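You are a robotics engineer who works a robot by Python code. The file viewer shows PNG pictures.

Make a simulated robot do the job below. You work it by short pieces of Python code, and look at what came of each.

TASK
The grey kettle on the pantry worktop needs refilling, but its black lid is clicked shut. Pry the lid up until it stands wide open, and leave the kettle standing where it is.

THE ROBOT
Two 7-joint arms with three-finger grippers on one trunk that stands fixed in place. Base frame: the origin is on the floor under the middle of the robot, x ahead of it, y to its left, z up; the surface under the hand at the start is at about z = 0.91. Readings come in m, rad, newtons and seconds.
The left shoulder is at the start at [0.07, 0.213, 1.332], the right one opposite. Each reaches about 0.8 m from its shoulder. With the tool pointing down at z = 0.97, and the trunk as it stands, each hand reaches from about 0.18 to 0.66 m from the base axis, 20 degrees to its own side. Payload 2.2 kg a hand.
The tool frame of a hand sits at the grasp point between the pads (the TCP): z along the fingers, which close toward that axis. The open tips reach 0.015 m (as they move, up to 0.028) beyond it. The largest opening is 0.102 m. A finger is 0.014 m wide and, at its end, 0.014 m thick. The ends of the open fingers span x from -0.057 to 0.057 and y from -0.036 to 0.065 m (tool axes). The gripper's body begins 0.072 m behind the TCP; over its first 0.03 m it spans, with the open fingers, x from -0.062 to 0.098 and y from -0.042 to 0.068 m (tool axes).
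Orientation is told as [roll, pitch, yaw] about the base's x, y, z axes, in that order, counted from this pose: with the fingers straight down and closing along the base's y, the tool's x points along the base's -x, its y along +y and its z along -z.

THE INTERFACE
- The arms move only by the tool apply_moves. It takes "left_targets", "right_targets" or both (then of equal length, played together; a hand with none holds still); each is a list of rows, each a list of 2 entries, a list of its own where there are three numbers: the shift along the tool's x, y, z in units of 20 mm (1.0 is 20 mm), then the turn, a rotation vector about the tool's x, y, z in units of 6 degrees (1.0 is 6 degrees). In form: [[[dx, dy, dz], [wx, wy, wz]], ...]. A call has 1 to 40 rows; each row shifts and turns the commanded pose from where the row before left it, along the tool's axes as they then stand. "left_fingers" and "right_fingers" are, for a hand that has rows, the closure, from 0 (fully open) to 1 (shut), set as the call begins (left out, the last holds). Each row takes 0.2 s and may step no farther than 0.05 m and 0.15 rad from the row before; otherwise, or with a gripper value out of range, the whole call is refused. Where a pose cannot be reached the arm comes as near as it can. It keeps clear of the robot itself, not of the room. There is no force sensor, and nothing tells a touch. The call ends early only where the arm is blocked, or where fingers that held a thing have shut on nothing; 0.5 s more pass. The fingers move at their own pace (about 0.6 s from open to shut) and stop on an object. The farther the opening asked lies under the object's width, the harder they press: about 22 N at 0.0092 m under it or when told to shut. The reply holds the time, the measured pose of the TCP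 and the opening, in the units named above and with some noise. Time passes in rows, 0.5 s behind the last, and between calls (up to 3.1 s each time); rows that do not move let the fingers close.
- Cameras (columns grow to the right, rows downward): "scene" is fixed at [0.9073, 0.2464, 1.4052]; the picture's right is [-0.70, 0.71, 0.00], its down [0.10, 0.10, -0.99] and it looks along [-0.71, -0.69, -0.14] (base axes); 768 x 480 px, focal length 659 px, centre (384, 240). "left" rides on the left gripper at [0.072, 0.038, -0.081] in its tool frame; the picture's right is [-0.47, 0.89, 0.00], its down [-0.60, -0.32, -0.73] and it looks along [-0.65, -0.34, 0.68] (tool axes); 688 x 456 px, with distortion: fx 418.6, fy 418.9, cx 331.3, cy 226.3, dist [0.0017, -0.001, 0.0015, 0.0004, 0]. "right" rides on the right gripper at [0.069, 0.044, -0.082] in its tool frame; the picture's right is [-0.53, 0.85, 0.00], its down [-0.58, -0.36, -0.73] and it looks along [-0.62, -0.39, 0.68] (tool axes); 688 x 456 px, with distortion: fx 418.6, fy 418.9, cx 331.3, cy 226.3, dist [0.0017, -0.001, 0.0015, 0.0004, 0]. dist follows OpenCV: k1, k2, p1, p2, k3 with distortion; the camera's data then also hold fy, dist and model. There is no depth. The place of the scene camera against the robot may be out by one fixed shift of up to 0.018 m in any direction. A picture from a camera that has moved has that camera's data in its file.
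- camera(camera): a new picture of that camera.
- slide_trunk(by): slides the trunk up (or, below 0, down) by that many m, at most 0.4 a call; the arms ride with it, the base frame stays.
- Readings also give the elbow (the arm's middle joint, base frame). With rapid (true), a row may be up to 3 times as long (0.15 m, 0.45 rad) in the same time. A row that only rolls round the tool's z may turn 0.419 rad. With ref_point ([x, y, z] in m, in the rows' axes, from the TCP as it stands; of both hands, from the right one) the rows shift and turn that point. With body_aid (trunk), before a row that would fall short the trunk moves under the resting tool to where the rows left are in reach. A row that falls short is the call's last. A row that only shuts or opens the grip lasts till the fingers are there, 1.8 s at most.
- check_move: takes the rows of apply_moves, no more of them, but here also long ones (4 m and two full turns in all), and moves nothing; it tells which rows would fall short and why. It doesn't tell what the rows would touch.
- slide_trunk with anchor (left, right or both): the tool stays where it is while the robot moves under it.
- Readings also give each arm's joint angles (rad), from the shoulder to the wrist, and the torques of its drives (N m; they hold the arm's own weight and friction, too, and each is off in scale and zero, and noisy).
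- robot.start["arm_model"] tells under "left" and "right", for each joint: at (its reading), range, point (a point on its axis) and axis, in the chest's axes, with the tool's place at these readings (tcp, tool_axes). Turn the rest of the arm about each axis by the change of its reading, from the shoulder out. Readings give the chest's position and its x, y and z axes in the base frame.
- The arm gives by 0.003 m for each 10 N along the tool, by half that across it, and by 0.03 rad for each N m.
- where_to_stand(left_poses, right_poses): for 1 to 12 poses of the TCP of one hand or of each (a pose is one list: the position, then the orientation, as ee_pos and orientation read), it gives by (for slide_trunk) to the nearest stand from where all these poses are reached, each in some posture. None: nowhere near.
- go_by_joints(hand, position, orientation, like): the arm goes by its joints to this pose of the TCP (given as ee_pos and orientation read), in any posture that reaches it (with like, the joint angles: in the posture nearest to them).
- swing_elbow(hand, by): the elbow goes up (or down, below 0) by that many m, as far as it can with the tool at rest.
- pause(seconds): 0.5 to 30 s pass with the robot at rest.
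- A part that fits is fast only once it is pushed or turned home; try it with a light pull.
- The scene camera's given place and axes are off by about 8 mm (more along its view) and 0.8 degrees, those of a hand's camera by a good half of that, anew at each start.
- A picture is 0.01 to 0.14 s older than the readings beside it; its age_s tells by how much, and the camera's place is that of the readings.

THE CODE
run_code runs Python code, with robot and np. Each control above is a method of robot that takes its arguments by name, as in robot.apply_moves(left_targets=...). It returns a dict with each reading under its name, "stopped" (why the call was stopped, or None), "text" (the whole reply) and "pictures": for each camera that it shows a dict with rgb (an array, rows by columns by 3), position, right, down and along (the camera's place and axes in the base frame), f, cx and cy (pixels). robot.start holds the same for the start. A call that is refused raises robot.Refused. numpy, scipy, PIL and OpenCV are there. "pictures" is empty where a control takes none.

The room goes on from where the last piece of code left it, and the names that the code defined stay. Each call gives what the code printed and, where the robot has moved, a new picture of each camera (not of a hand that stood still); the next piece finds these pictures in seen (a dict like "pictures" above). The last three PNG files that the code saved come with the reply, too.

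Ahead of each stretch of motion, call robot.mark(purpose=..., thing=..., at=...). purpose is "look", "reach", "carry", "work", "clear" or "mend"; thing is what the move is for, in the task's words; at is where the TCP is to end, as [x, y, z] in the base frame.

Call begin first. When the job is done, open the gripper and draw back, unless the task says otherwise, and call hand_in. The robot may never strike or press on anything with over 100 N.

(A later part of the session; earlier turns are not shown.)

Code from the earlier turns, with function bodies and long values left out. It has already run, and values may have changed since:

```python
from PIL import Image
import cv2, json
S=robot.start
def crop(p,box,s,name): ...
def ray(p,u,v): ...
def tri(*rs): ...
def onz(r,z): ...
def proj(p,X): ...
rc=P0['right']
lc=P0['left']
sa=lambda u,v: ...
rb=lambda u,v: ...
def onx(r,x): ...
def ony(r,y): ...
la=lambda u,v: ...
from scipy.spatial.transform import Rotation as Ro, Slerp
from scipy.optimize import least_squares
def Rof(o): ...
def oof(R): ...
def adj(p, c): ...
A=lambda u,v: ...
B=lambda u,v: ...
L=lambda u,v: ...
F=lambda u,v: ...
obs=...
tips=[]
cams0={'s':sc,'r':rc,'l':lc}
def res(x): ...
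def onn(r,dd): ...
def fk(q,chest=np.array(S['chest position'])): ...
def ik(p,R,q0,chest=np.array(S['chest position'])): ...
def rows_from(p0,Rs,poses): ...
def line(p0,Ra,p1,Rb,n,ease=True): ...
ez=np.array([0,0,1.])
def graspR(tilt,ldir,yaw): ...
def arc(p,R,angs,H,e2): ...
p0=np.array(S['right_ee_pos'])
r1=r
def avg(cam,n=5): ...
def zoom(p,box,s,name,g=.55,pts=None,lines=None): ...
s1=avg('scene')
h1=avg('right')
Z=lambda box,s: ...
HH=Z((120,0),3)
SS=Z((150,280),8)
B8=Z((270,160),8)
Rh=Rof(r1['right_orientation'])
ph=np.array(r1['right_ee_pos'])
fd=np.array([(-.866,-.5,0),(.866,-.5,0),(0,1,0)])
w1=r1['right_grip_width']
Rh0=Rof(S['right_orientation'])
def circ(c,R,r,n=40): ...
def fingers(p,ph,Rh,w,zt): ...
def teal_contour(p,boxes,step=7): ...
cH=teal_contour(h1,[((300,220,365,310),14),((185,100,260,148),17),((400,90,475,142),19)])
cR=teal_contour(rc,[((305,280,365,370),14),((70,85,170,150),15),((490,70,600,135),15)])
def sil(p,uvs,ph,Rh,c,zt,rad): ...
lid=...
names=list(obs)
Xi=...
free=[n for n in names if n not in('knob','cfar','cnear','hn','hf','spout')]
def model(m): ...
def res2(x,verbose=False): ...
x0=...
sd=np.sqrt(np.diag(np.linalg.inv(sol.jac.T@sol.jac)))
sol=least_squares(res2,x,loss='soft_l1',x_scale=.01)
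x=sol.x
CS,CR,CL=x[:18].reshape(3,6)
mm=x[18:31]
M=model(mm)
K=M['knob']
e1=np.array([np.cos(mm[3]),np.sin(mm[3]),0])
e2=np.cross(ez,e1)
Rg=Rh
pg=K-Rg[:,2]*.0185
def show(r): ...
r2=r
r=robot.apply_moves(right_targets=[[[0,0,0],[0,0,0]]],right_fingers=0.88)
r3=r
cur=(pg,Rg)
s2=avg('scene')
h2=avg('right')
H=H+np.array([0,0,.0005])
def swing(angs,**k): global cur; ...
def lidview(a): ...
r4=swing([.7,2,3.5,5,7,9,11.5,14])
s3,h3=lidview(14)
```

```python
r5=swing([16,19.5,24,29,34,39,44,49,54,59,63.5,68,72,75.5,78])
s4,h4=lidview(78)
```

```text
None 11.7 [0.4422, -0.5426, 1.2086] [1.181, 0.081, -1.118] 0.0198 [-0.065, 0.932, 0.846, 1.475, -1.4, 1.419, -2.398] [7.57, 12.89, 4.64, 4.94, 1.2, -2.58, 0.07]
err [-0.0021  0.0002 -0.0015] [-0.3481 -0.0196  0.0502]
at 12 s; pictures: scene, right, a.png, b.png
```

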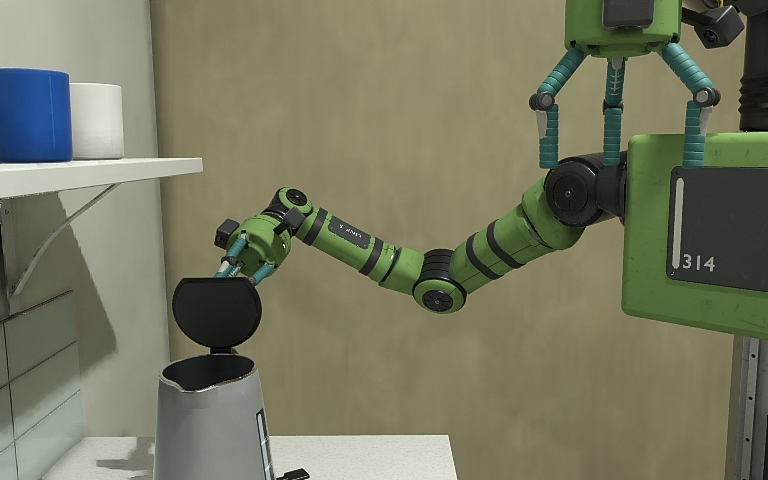

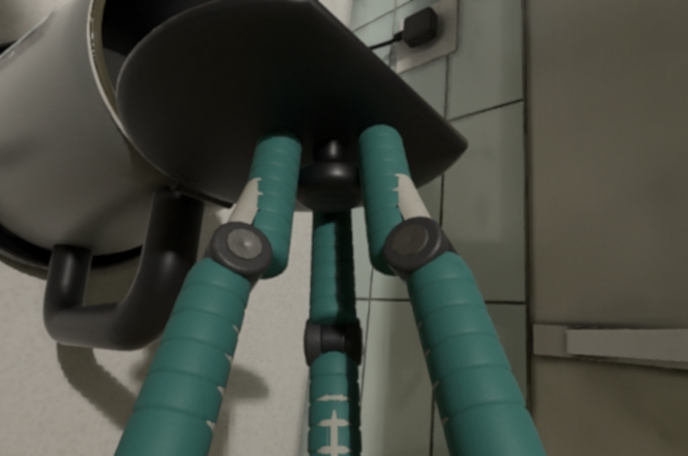

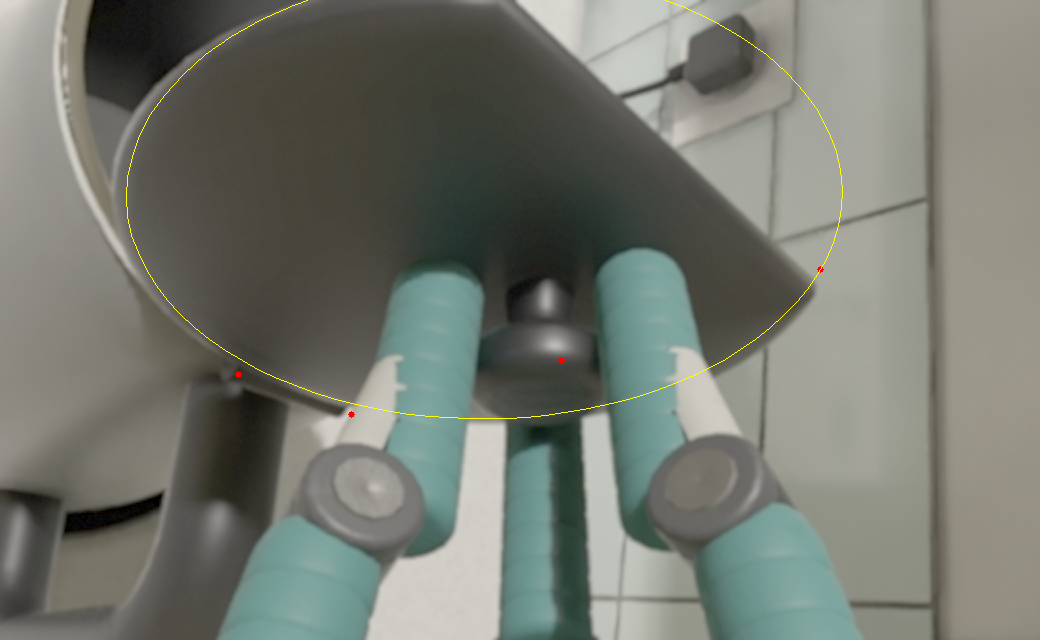

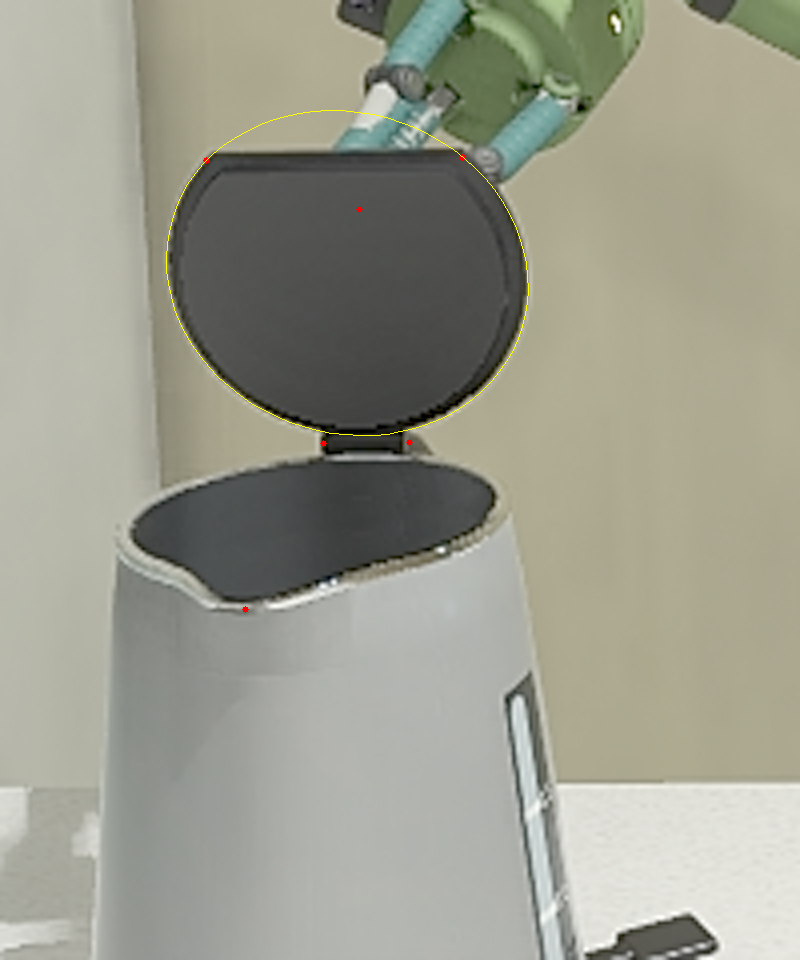

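```python
def shift(a,b,box):
    ga=cv2.cvtColor(np.float32(a['rgb']),cv2.COLOR_RGB2GRAY);gb=cv2.cvtColor(np.float32(b['rgb']),cv2.COLOR_RGB2GRAY)
    W=np.array([[1,0,box[0]],[0,1,box[1]]],np.float32)
    try:
        cc,W=cv2.findTransformECC(ga[box[1]:box[3],box[0]:box[2]].copy(),gb,W,cv2.MOTION_TRANSLATION,(3,200,1e-6),None,3)
        return (W[:,2]-box[:2]).round(2),round(cc,3)
    except cv2.error: return None
bx={'spout':(176,383,215,398),'gauge':(252,404,272,440),'switch':(282,465,314,479),'rimL':(154,372,170,388),'shelf':(185,150,210,180)}
for nm,s_ in(('grip',s2),('14',s3),('78',s4)):
    print(nm,{k:shift(s1,s_,b) for k,b in bx.items()})
ims=[]
for s_ in(s1,s4):
    zoom(s_,(145,335,320,480),4,'t.png',.7);ims.append(np.array(Image.open('t.png')))
import os;os.remove('t.png')
Image.fromarray(np.hstack(ims)).save('a.png')
q=adj(h4,CR)
zoom(h4,(0,0,300,360),3,'b.png',.5,pts=proj(q,np.array([M['hn'],M['hf']])),lines=[proj(q,circ(M['C']-.003*ez,np.eye(3),.06,80))])
for rr in (S,r1,r2,r3,r4,r5):
    qj=np.array(rr['right_joint angles']);p,R,pts=fk(qj);J=np.array([(fk(qj+1e-5*np.eye(7)[i])[0]-p)/1e-5 for i in range(7)])
    print(np.array(rr['right_joint torques']),J[:,2],rr['chest position'])
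```

```text
grip {'spout': (array([-0.18, -0.25]), 0.988), 'gauge': (array([-0.12, -0.19]), 0.997), 'switch': (array([-0.05, -0.06]), 0.999), 'rimL': (array([-0.11, -0.32]), 0.995), 'shelf': (array([-0.88,  0.  ]), 0.983)}
14 {'spout': (array([-2.21,  0.53]), 0.967), 'gauge': (array([-0.32, -0.02]), 0.913), 'switch': (array([-0.08,  0.02]), 0.999), 'rimL': (array([ 2.08, -0.54]), 0.919), 'shelf': (array([-0.06, -0.05]), 1.0)}
78 {'spout': (array([-0.98, -0.28]), 0.962), 'gauge': (array([-0.44, -0.82]), 0.986), 'switch': (array([-0.38, -1.05]), 0.998), 'rimL': (array([ 1.31, -1.68]), 0.922), 'shelf': (array([-0.03,  0.06]), 1.0)}
[ 2.9   6.07  2.95 -4.94 -0.01 -0.01 -0.01] [ 0.1734  0.1095  0.1705 -0.197  -0.0002 -0.0005  0.    ] [-0.0006, -0.0002, 1.3314]
[15.01  5.65  3.69 -4.35 -0.55 -0.12  0.03] [ 0.4425  0.188   0.2031 -0.1923 -0.0683  0.0083  0.    ] [-0.0007, 0.0003, 1.3331]
[13.59  5.72  3.46 -3.7  -0.16 -0.15  0.02] [ 0.4447  0.1842  0.1955 -0.1902 -0.0659  0.0093  0.    ] [-0.0007, -0.0004, 1.3338]
[15.03  4.63  2.62 -4.68 -1.    0.6   0.05] [ 0.4457  0.1832  0.1968 -0.1903 -0.0655  0.0083  0.    ] [0.0002, 0.0009, 1.3332]
[13.17  6.89  3.83 -4.72 -0.72  0.17 -0.01] [ 0.4371  0.2188  0.2928 -0.1636 -0.0411 -0.0404  0.    ] [-0.0002, 0.0006, 1.3332]
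[ 7.57 12.89  4.64  4.94  1.2  -2.58  0.07] [ 0.3729  0.3285  0.3122  0.1969  0.1551 -0.1199  0.    ] [-0.0, 0.0005, 1.3323]
at 12 s; pictures: a.png, b.png
```

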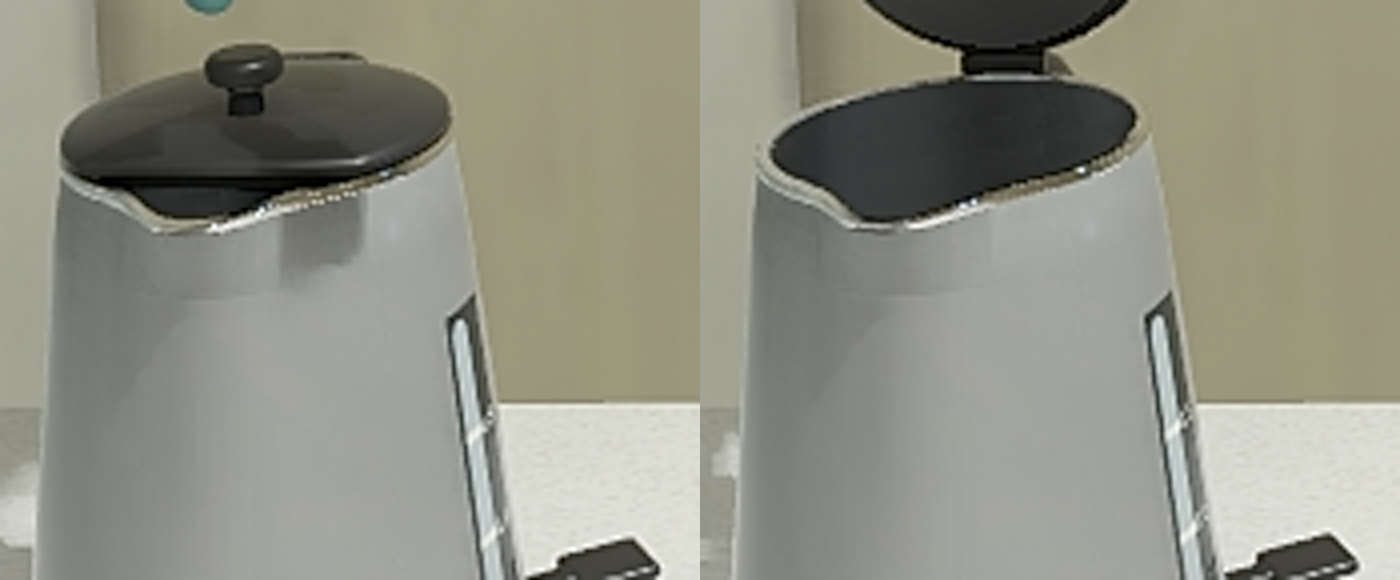

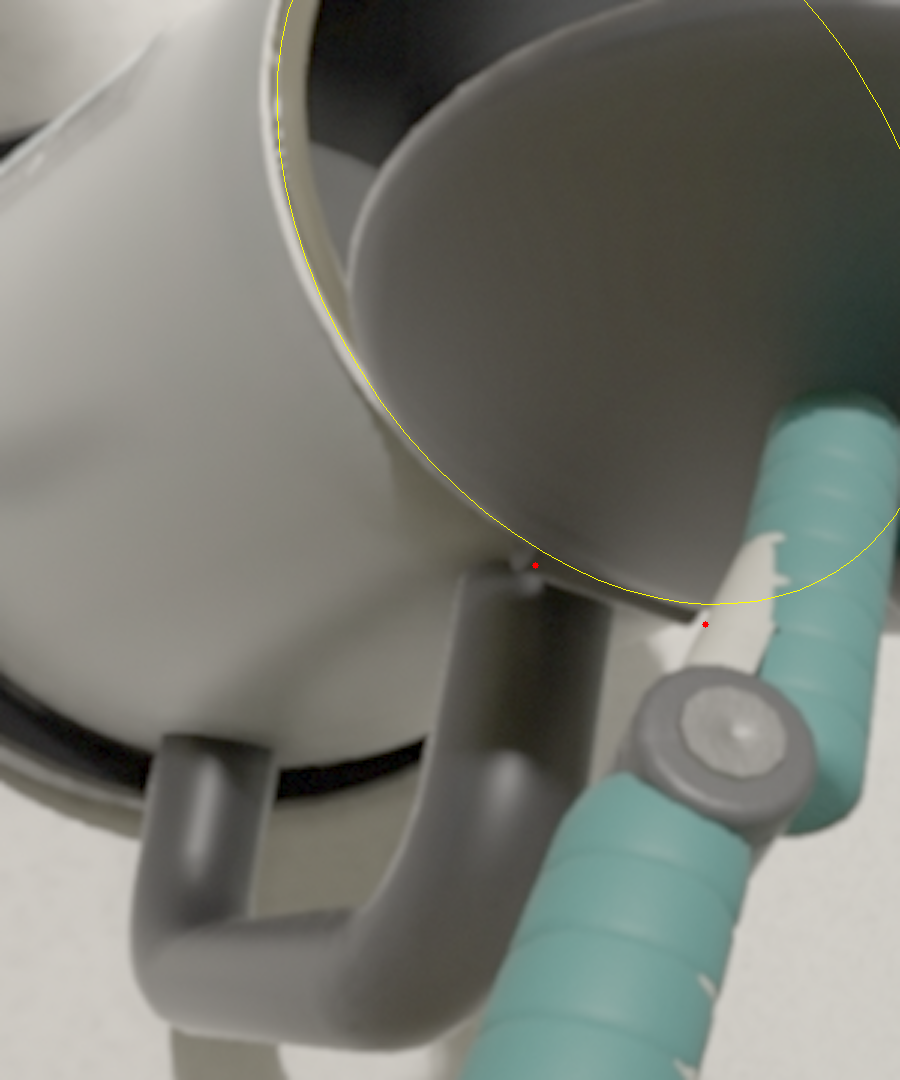

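```python
off=np.zeros(3)
def swing2(angs,noff,**k):
    global cur,off
    path=arc(pg,Rg,angs,H,e2);n=len(path)
    path=[(p+off+(noff-off)*min(1,(i+1)/(n*.7)),R) for i,(p,R) in enumerate(path)];off=noff
    r=robot.apply_moves(right_targets=rows_from(*cur,path),**k);cur=path[-1];show(r)
    print('err',np.array(r['right_ee_pos'])-cur[0],np.degrees(Ro.from_matrix(Rof(r['right_orientation'])@cur[1].T).as_rotvec()))
    return r
r6=swing2([79.5,82,85,88,90],-.003*ez-.001*e1)
s5,h5=lidview(92)
print({k:shift(s1,s5,b) for k,b in bx.items()})
bx2=dict(bx,hinge=(203,345,242,360))
print({k:shift(s4,s5,b) for k,b in bx2.items()})
q=adj(h5,CR)
zoom(h5,(0,0,300,400),3,'c.png',.5,pts=proj(q,np.array([M['hn'],M['hf']])),lines=[proj(q,circ(M['C']-.003*ez,np.eye(3),.06,80))])
```

```text
None 13.0 [0.4307, -0.5542, 1.2038] [1.384, 0.138, -1.102] 0.0198 [-0.033, 0.831, 0.92, 1.381, -1.295, 1.435, -2.512] [4.05, 9.82, 2.37, 3.13, 0.17, -0.15, 0.08]
err [-0.0008  0.0018  0.0032] [-0.8848 -0.5522 -0.444 ]
{'spout': (array([-17.42,  19.53]), 0.441), 'gauge': (array([-0.01, -5.89]), 0.949), 'switch': (array([-0.62, -1.31]), 0.993), 'rimL': (array([-0.01,  6.88]), 0.822), 'shelf': (array([-0.05,  0.03]), 0.999)}
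{'spout': (array([-17.69,  22.47]), 0.539), 'gauge': (array([ 0.46, -4.83]), 0.936), 'switch': (array([-0.31, -0.37]), 0.99), 'rimL': (array([ 2.59, -6.77]), 0.98), 'shelf': (array([-0.01,  0.02]), 1.0), 'hinge': (array([ 1.93, -2.25]), 0.942)}
at 13 s; pictures: scene, right, a.png, b.png, c.png
```

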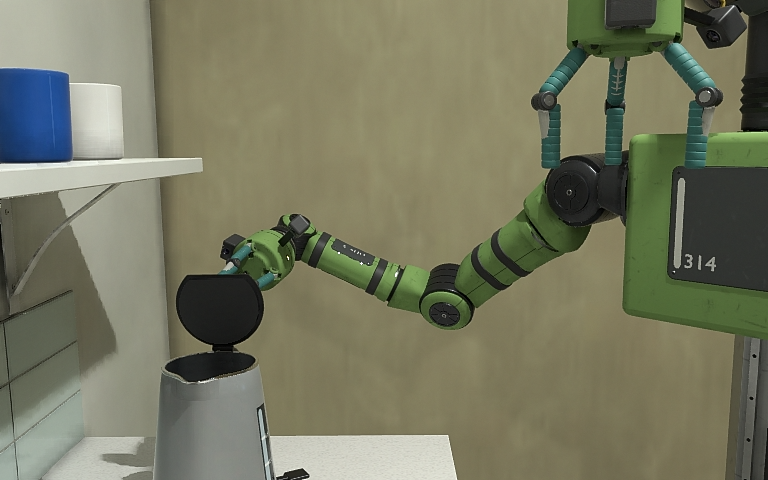

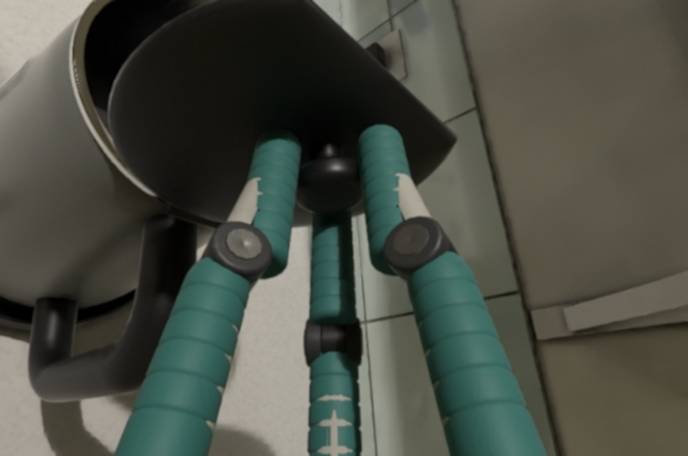

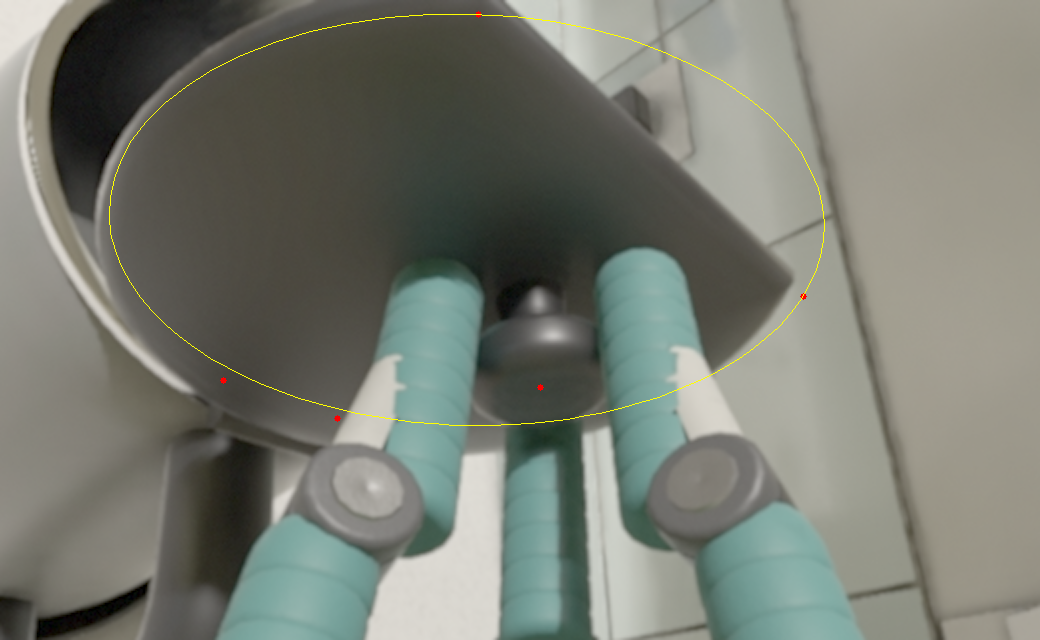

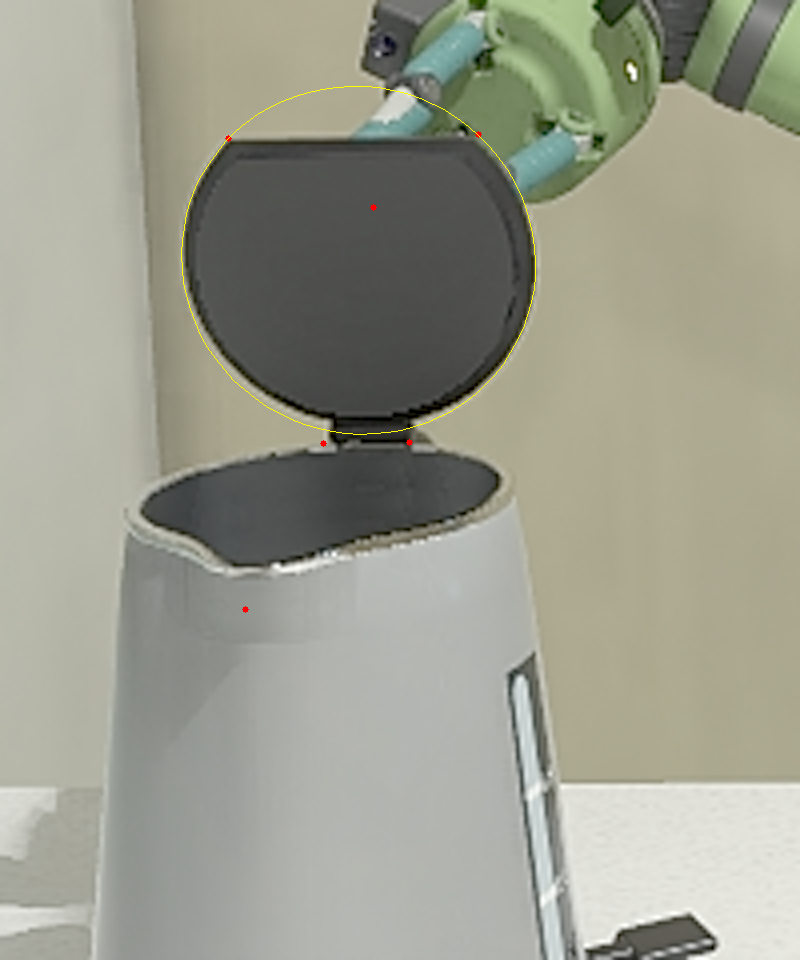

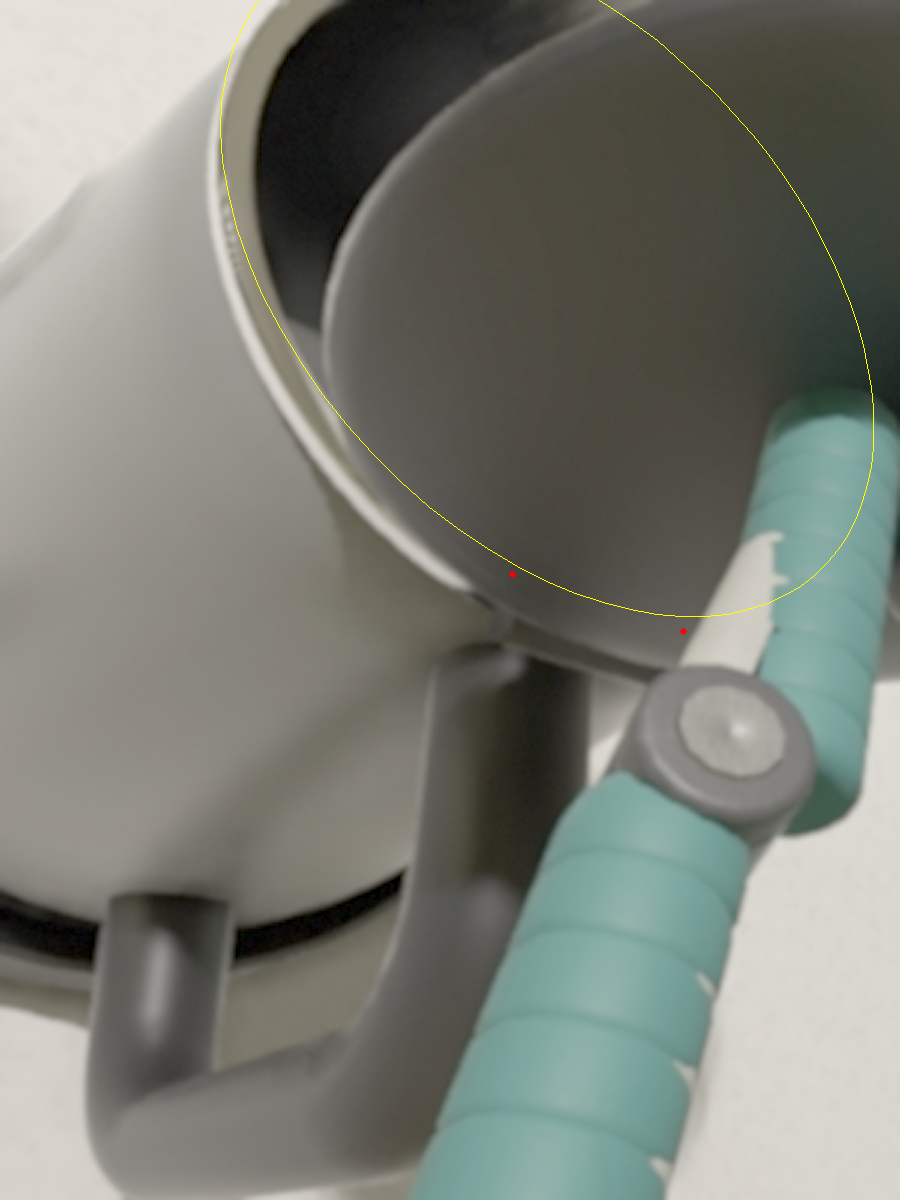

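```python
robot.mark(purpose='mend',thing="grey kettle",at=(arc(pg,Rg,[78],H,e2)[0][0]-.002*ez).tolist())
r7=swing2([88.5,86,83,80.5,79,78],-.002*ez)
s6,h6=lidview(79)
print({k:shift(s1,s6,b) for k,b in bx.items()})
print({k:shift(s4,s6,b) for k,b in bx2.items()})
q=adj(h6,CR)
zoom(h6,(0,0,300,360),3,'c.png',.5,pts=proj(q,np.array([M['hn'],M['hf']])),lines=[proj(q,circ(M['C']-.003*ez,np.eye(3),.06,80))])
```

```text
None 14.5 [0.4429, -0.5416, 1.2075] [1.195, 0.082, -1.123] 0.0198 [-0.07, 0.922, 0.85, 1.482, -1.396, 1.403, -2.4] [5.21, 11.94, 3.22, 3.65, 0.18, -1.08, -0.04]
err [-0.0014  0.0012 -0.0006] [ 0.0511 -0.7136 -0.3038]
{'spout': (array([ 0.23, -0.18]), 0.958), 'gauge': (array([ 0.42, -0.8 ]), 0.985), 'switch': (array([-0.39, -1.12]), 0.997), 'rimL': (array([ 2.22, -1.92]), 0.915), 'shelf': (array([-0.02,  0.03]), 0.999)}
{'spout': (array([1.19, 0.13]), 0.993), 'gauge': (array([0.85, 0.04]), 0.993), 'switch': (array([-0.06, -0.12]), 0.997), 'rimL': (array([ 1.03, -0.21]), 0.997), 'shelf': (array([0.01, 0.02]), 1.0), 'hinge': (array([0.65, 0.16]), 0.989)}
at 14 s; pictures: scene, right, a.png, b.png, c.png
```

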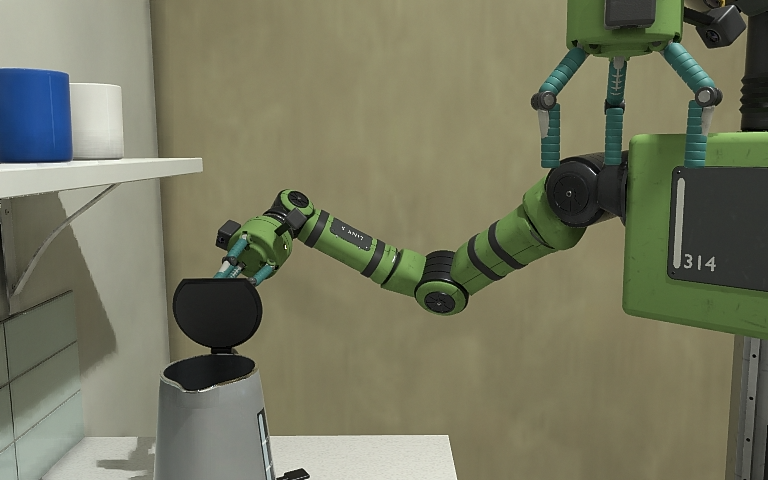

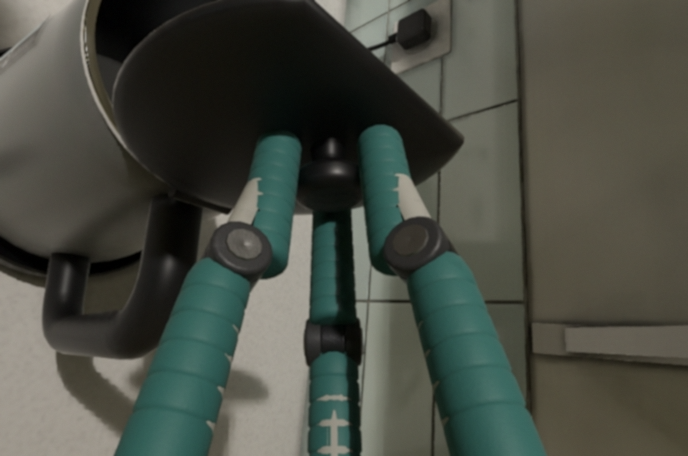

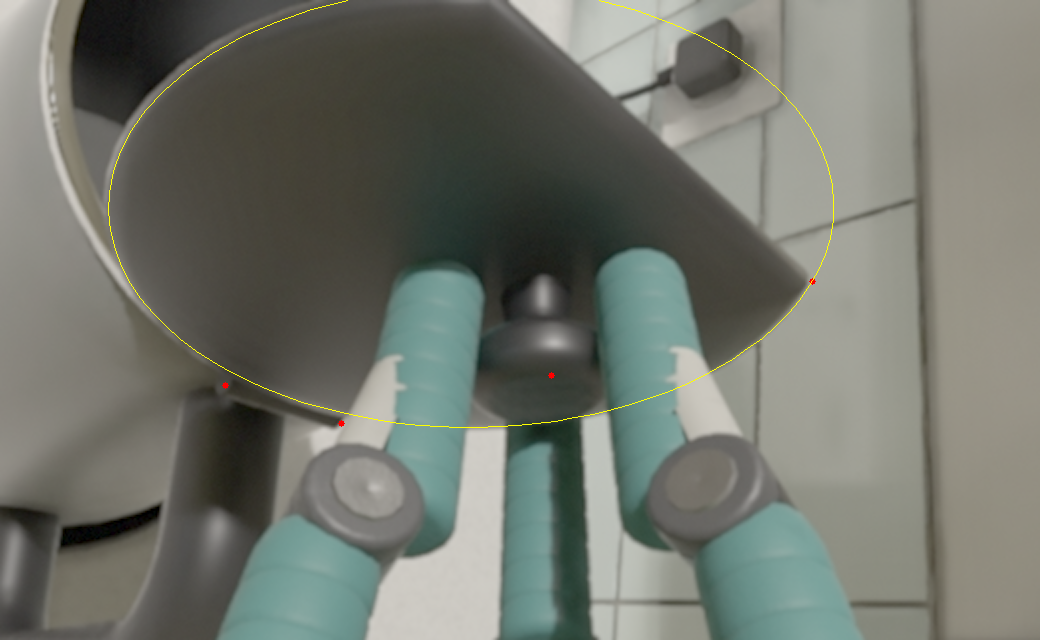

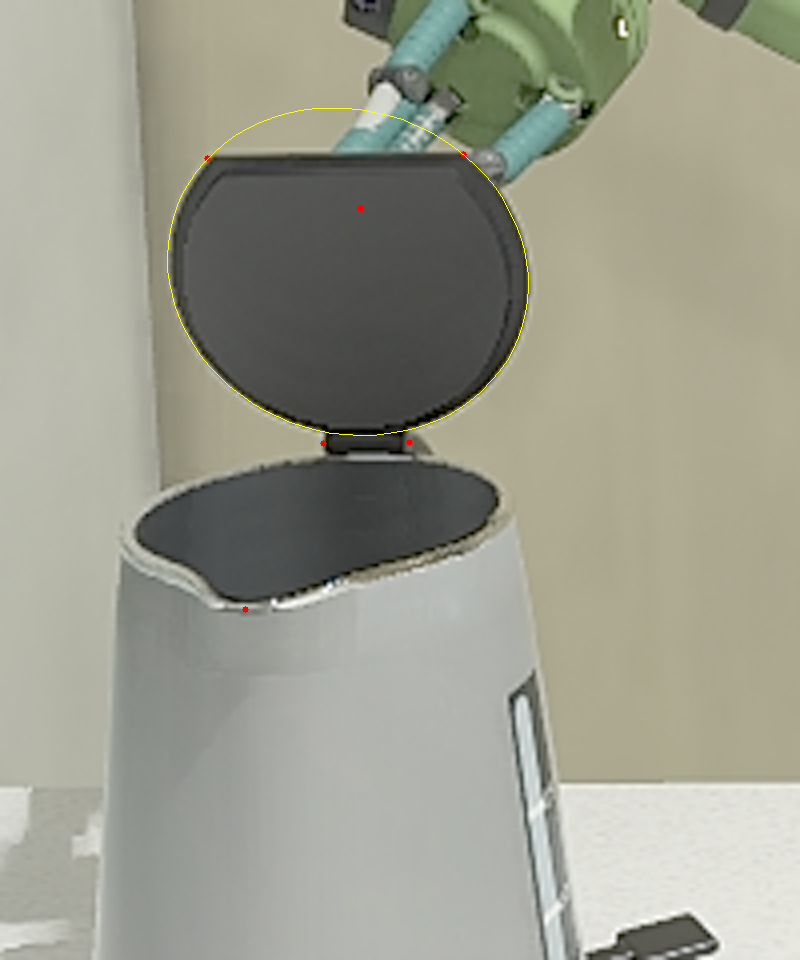

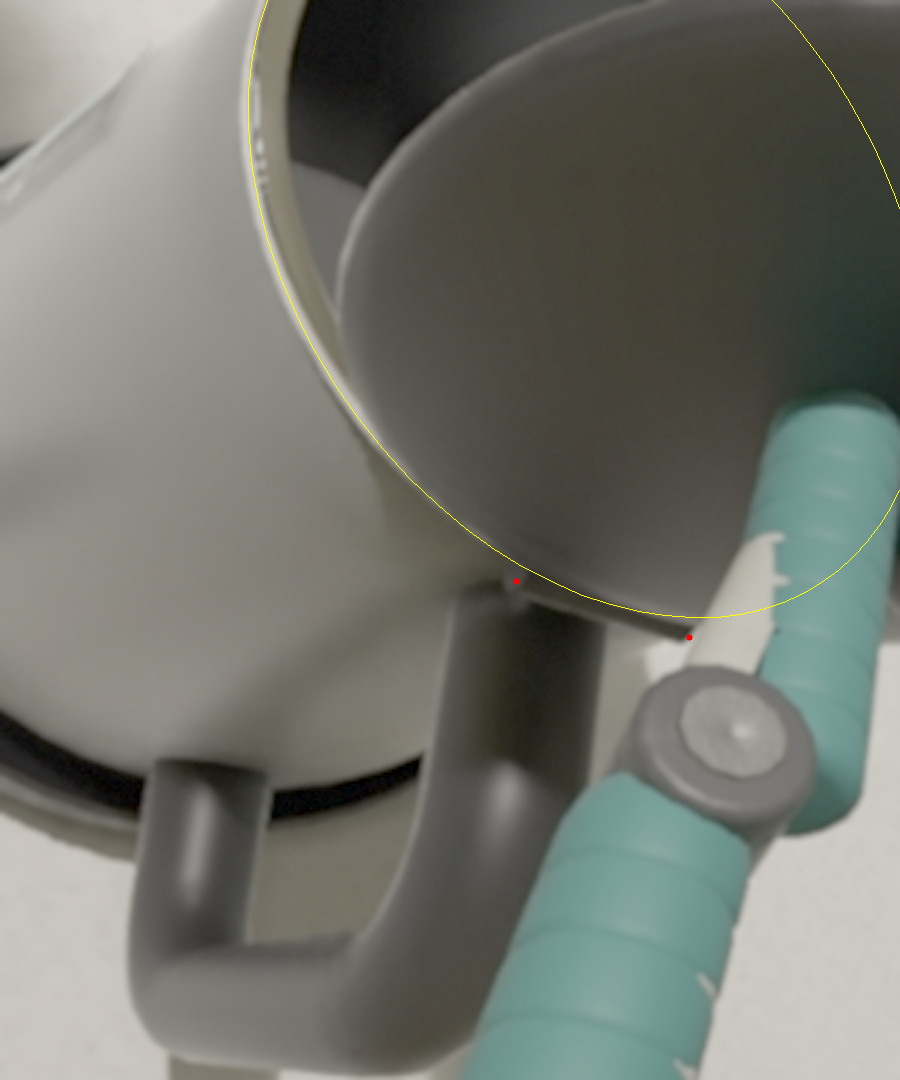

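```python
pc,Rc=cur;back=-Rc[:,2]
pend=pc+back*.09+.02*ez+.02*e2
pa=[(pc+back*d,Rc) for d in(.0005,.0015,.004,.010,.018,.025)]
pb=line(pa[-1][0],Rc,pend,Rc,6)
ck=robot.check_move(right_targets=rows_from(pc,Rc,pa+pb))['text'];print(ck);assert 'every row' in ck
robot.mark(purpose='clear',thing="kettle's black lid",at=pend.tolist())
r8=robot.apply_moves(right_targets=rows_from(pc,Rc,pa),right_fingers=0.67);show(r8)
assert r8['stopped'] is None
r9=robot.apply_moves(right_targets=rows_from(*pa[-1],pb),right_fingers=0.0);show(r9);cur=pb[-1]
s7,h7=lidview(79)
print({k:shift(s1,s7,b) for k,b in bx.items()})
```

```text
every row is in reach
None 16.4 [0.4237, -0.5533, 1.2187] [1.184, 0.087, -1.127] 0.0319 [-0.108, 0.939, 0.93, 1.473, -1.381, 1.464, -2.396] [6.12, 12.48, 3.61, 4.1, 1.11, -1.02, -0.01]
None 17.9 [0.3567, -0.5672, 1.2615] [1.187, 0.08, -1.125] 0.0999 [-0.216, 0.944, 1.218, 1.531, -1.337, 1.651, -2.33] [3.08, 12.29, 3.31, 4.17, 1.06, -1.09, 0.04]
{'spout': (array([ 0.43, -0.12]), 0.957), 'gauge': (array([ 0.41, -0.55]), 0.834), 'switch': (array([-0.38, -1.11]), 0.997), 'rimL': (array([ 2.26, -1.86]), 0.912), 'shelf': (array([-0.09,  0.03]), 0.999)}
at 18 s; pictures: scene, right, a.png, b.png
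```

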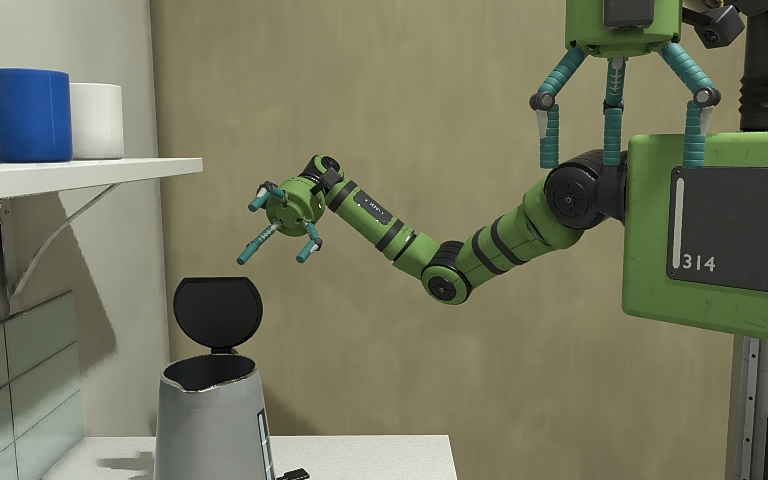

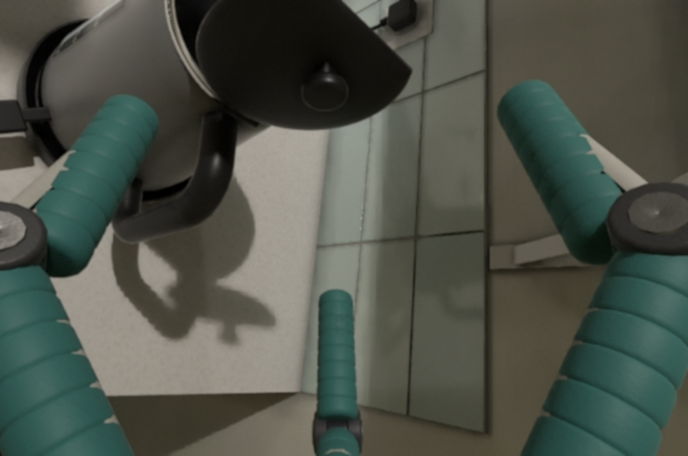

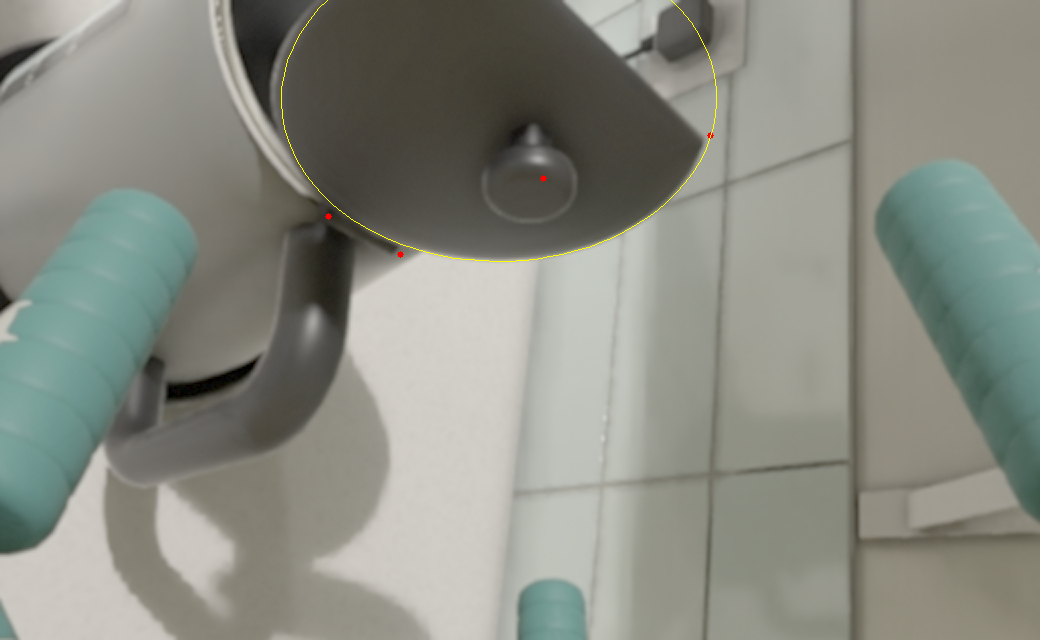

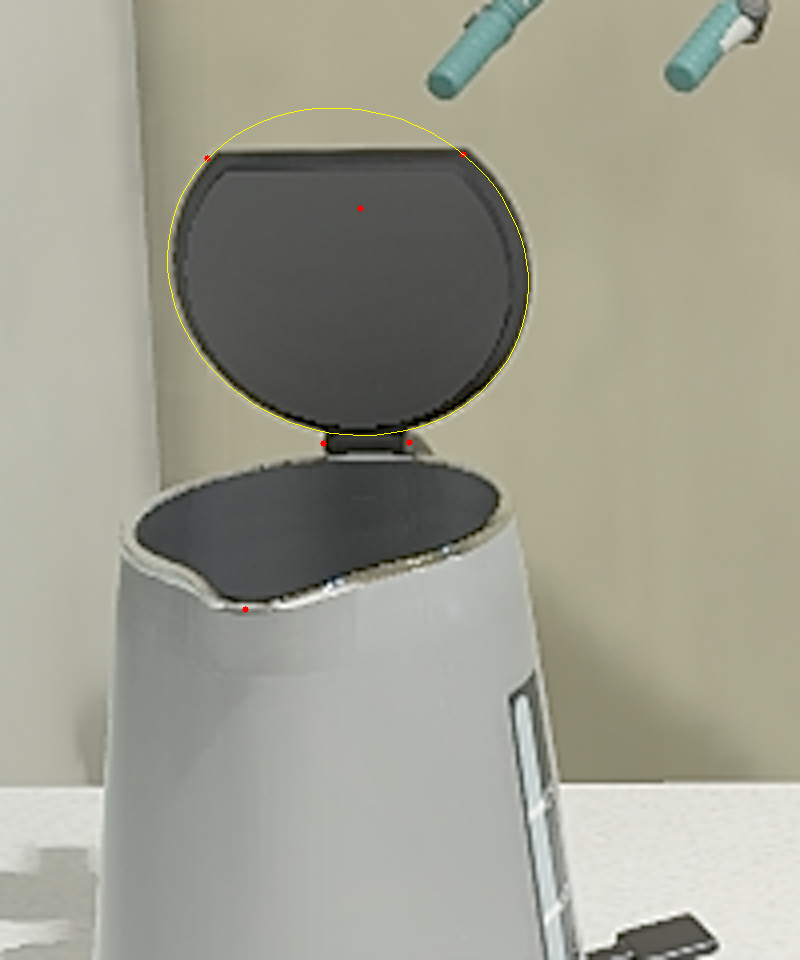

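```python
rr=robot.pause(seconds=1.5);print(rr['time_s'])
s8=avg('scene');h8=avg('right');l8=avg('left')
print(shift(s7,s8,(168,270,270,352)),shift(h7,h8,(290,50,420,135)))
print('switch/base in left cam',shift(lc,l8,(10,58,75,110)),'spoon',shift(lc,l8,(290,55,365,140)))
zoom(l8,(0,40,200,280),4,'a.png',.8)
```

```text
19.4
(array([ 0.03, -0.  ]), 1.0) (array([0.21, 0.25]), 1.0)
switch/base in left cam (array([-1.65,  0.35]), 0.991) spoon (array([ 0.02, -0.04]), 0.999)
at 19 s; pictures: scene, a.png
```

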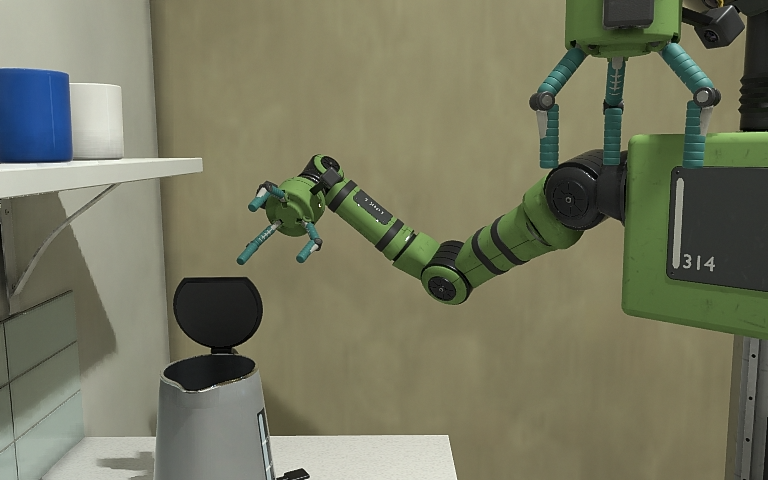

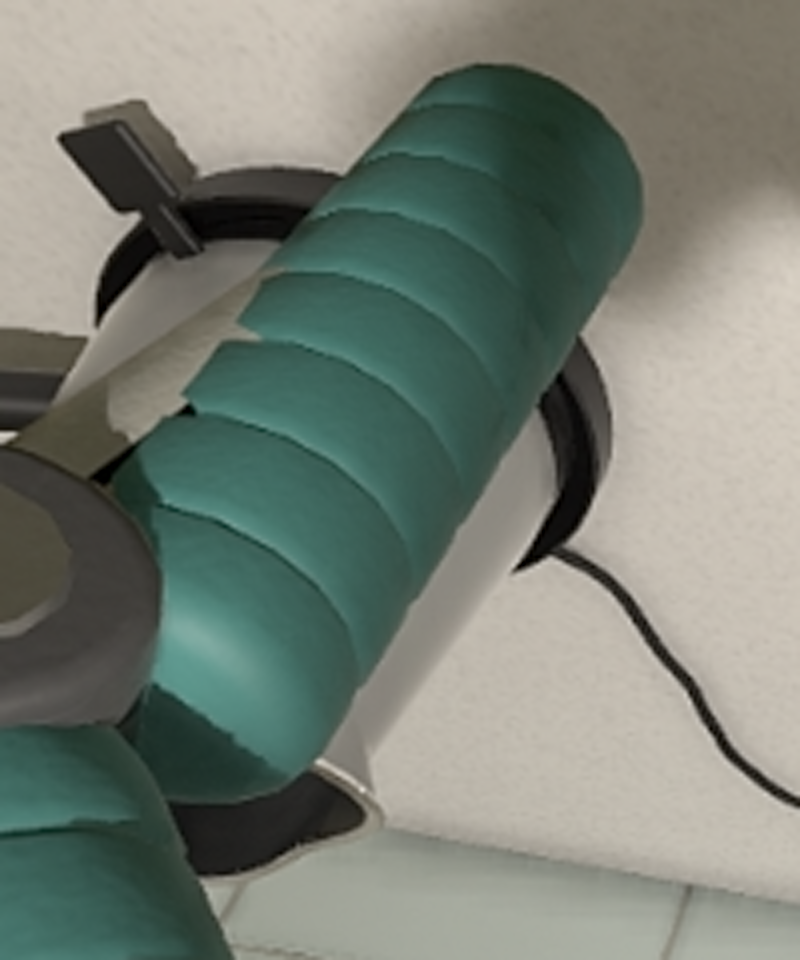

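Request:
hand_in()

```text
Handed in.
```

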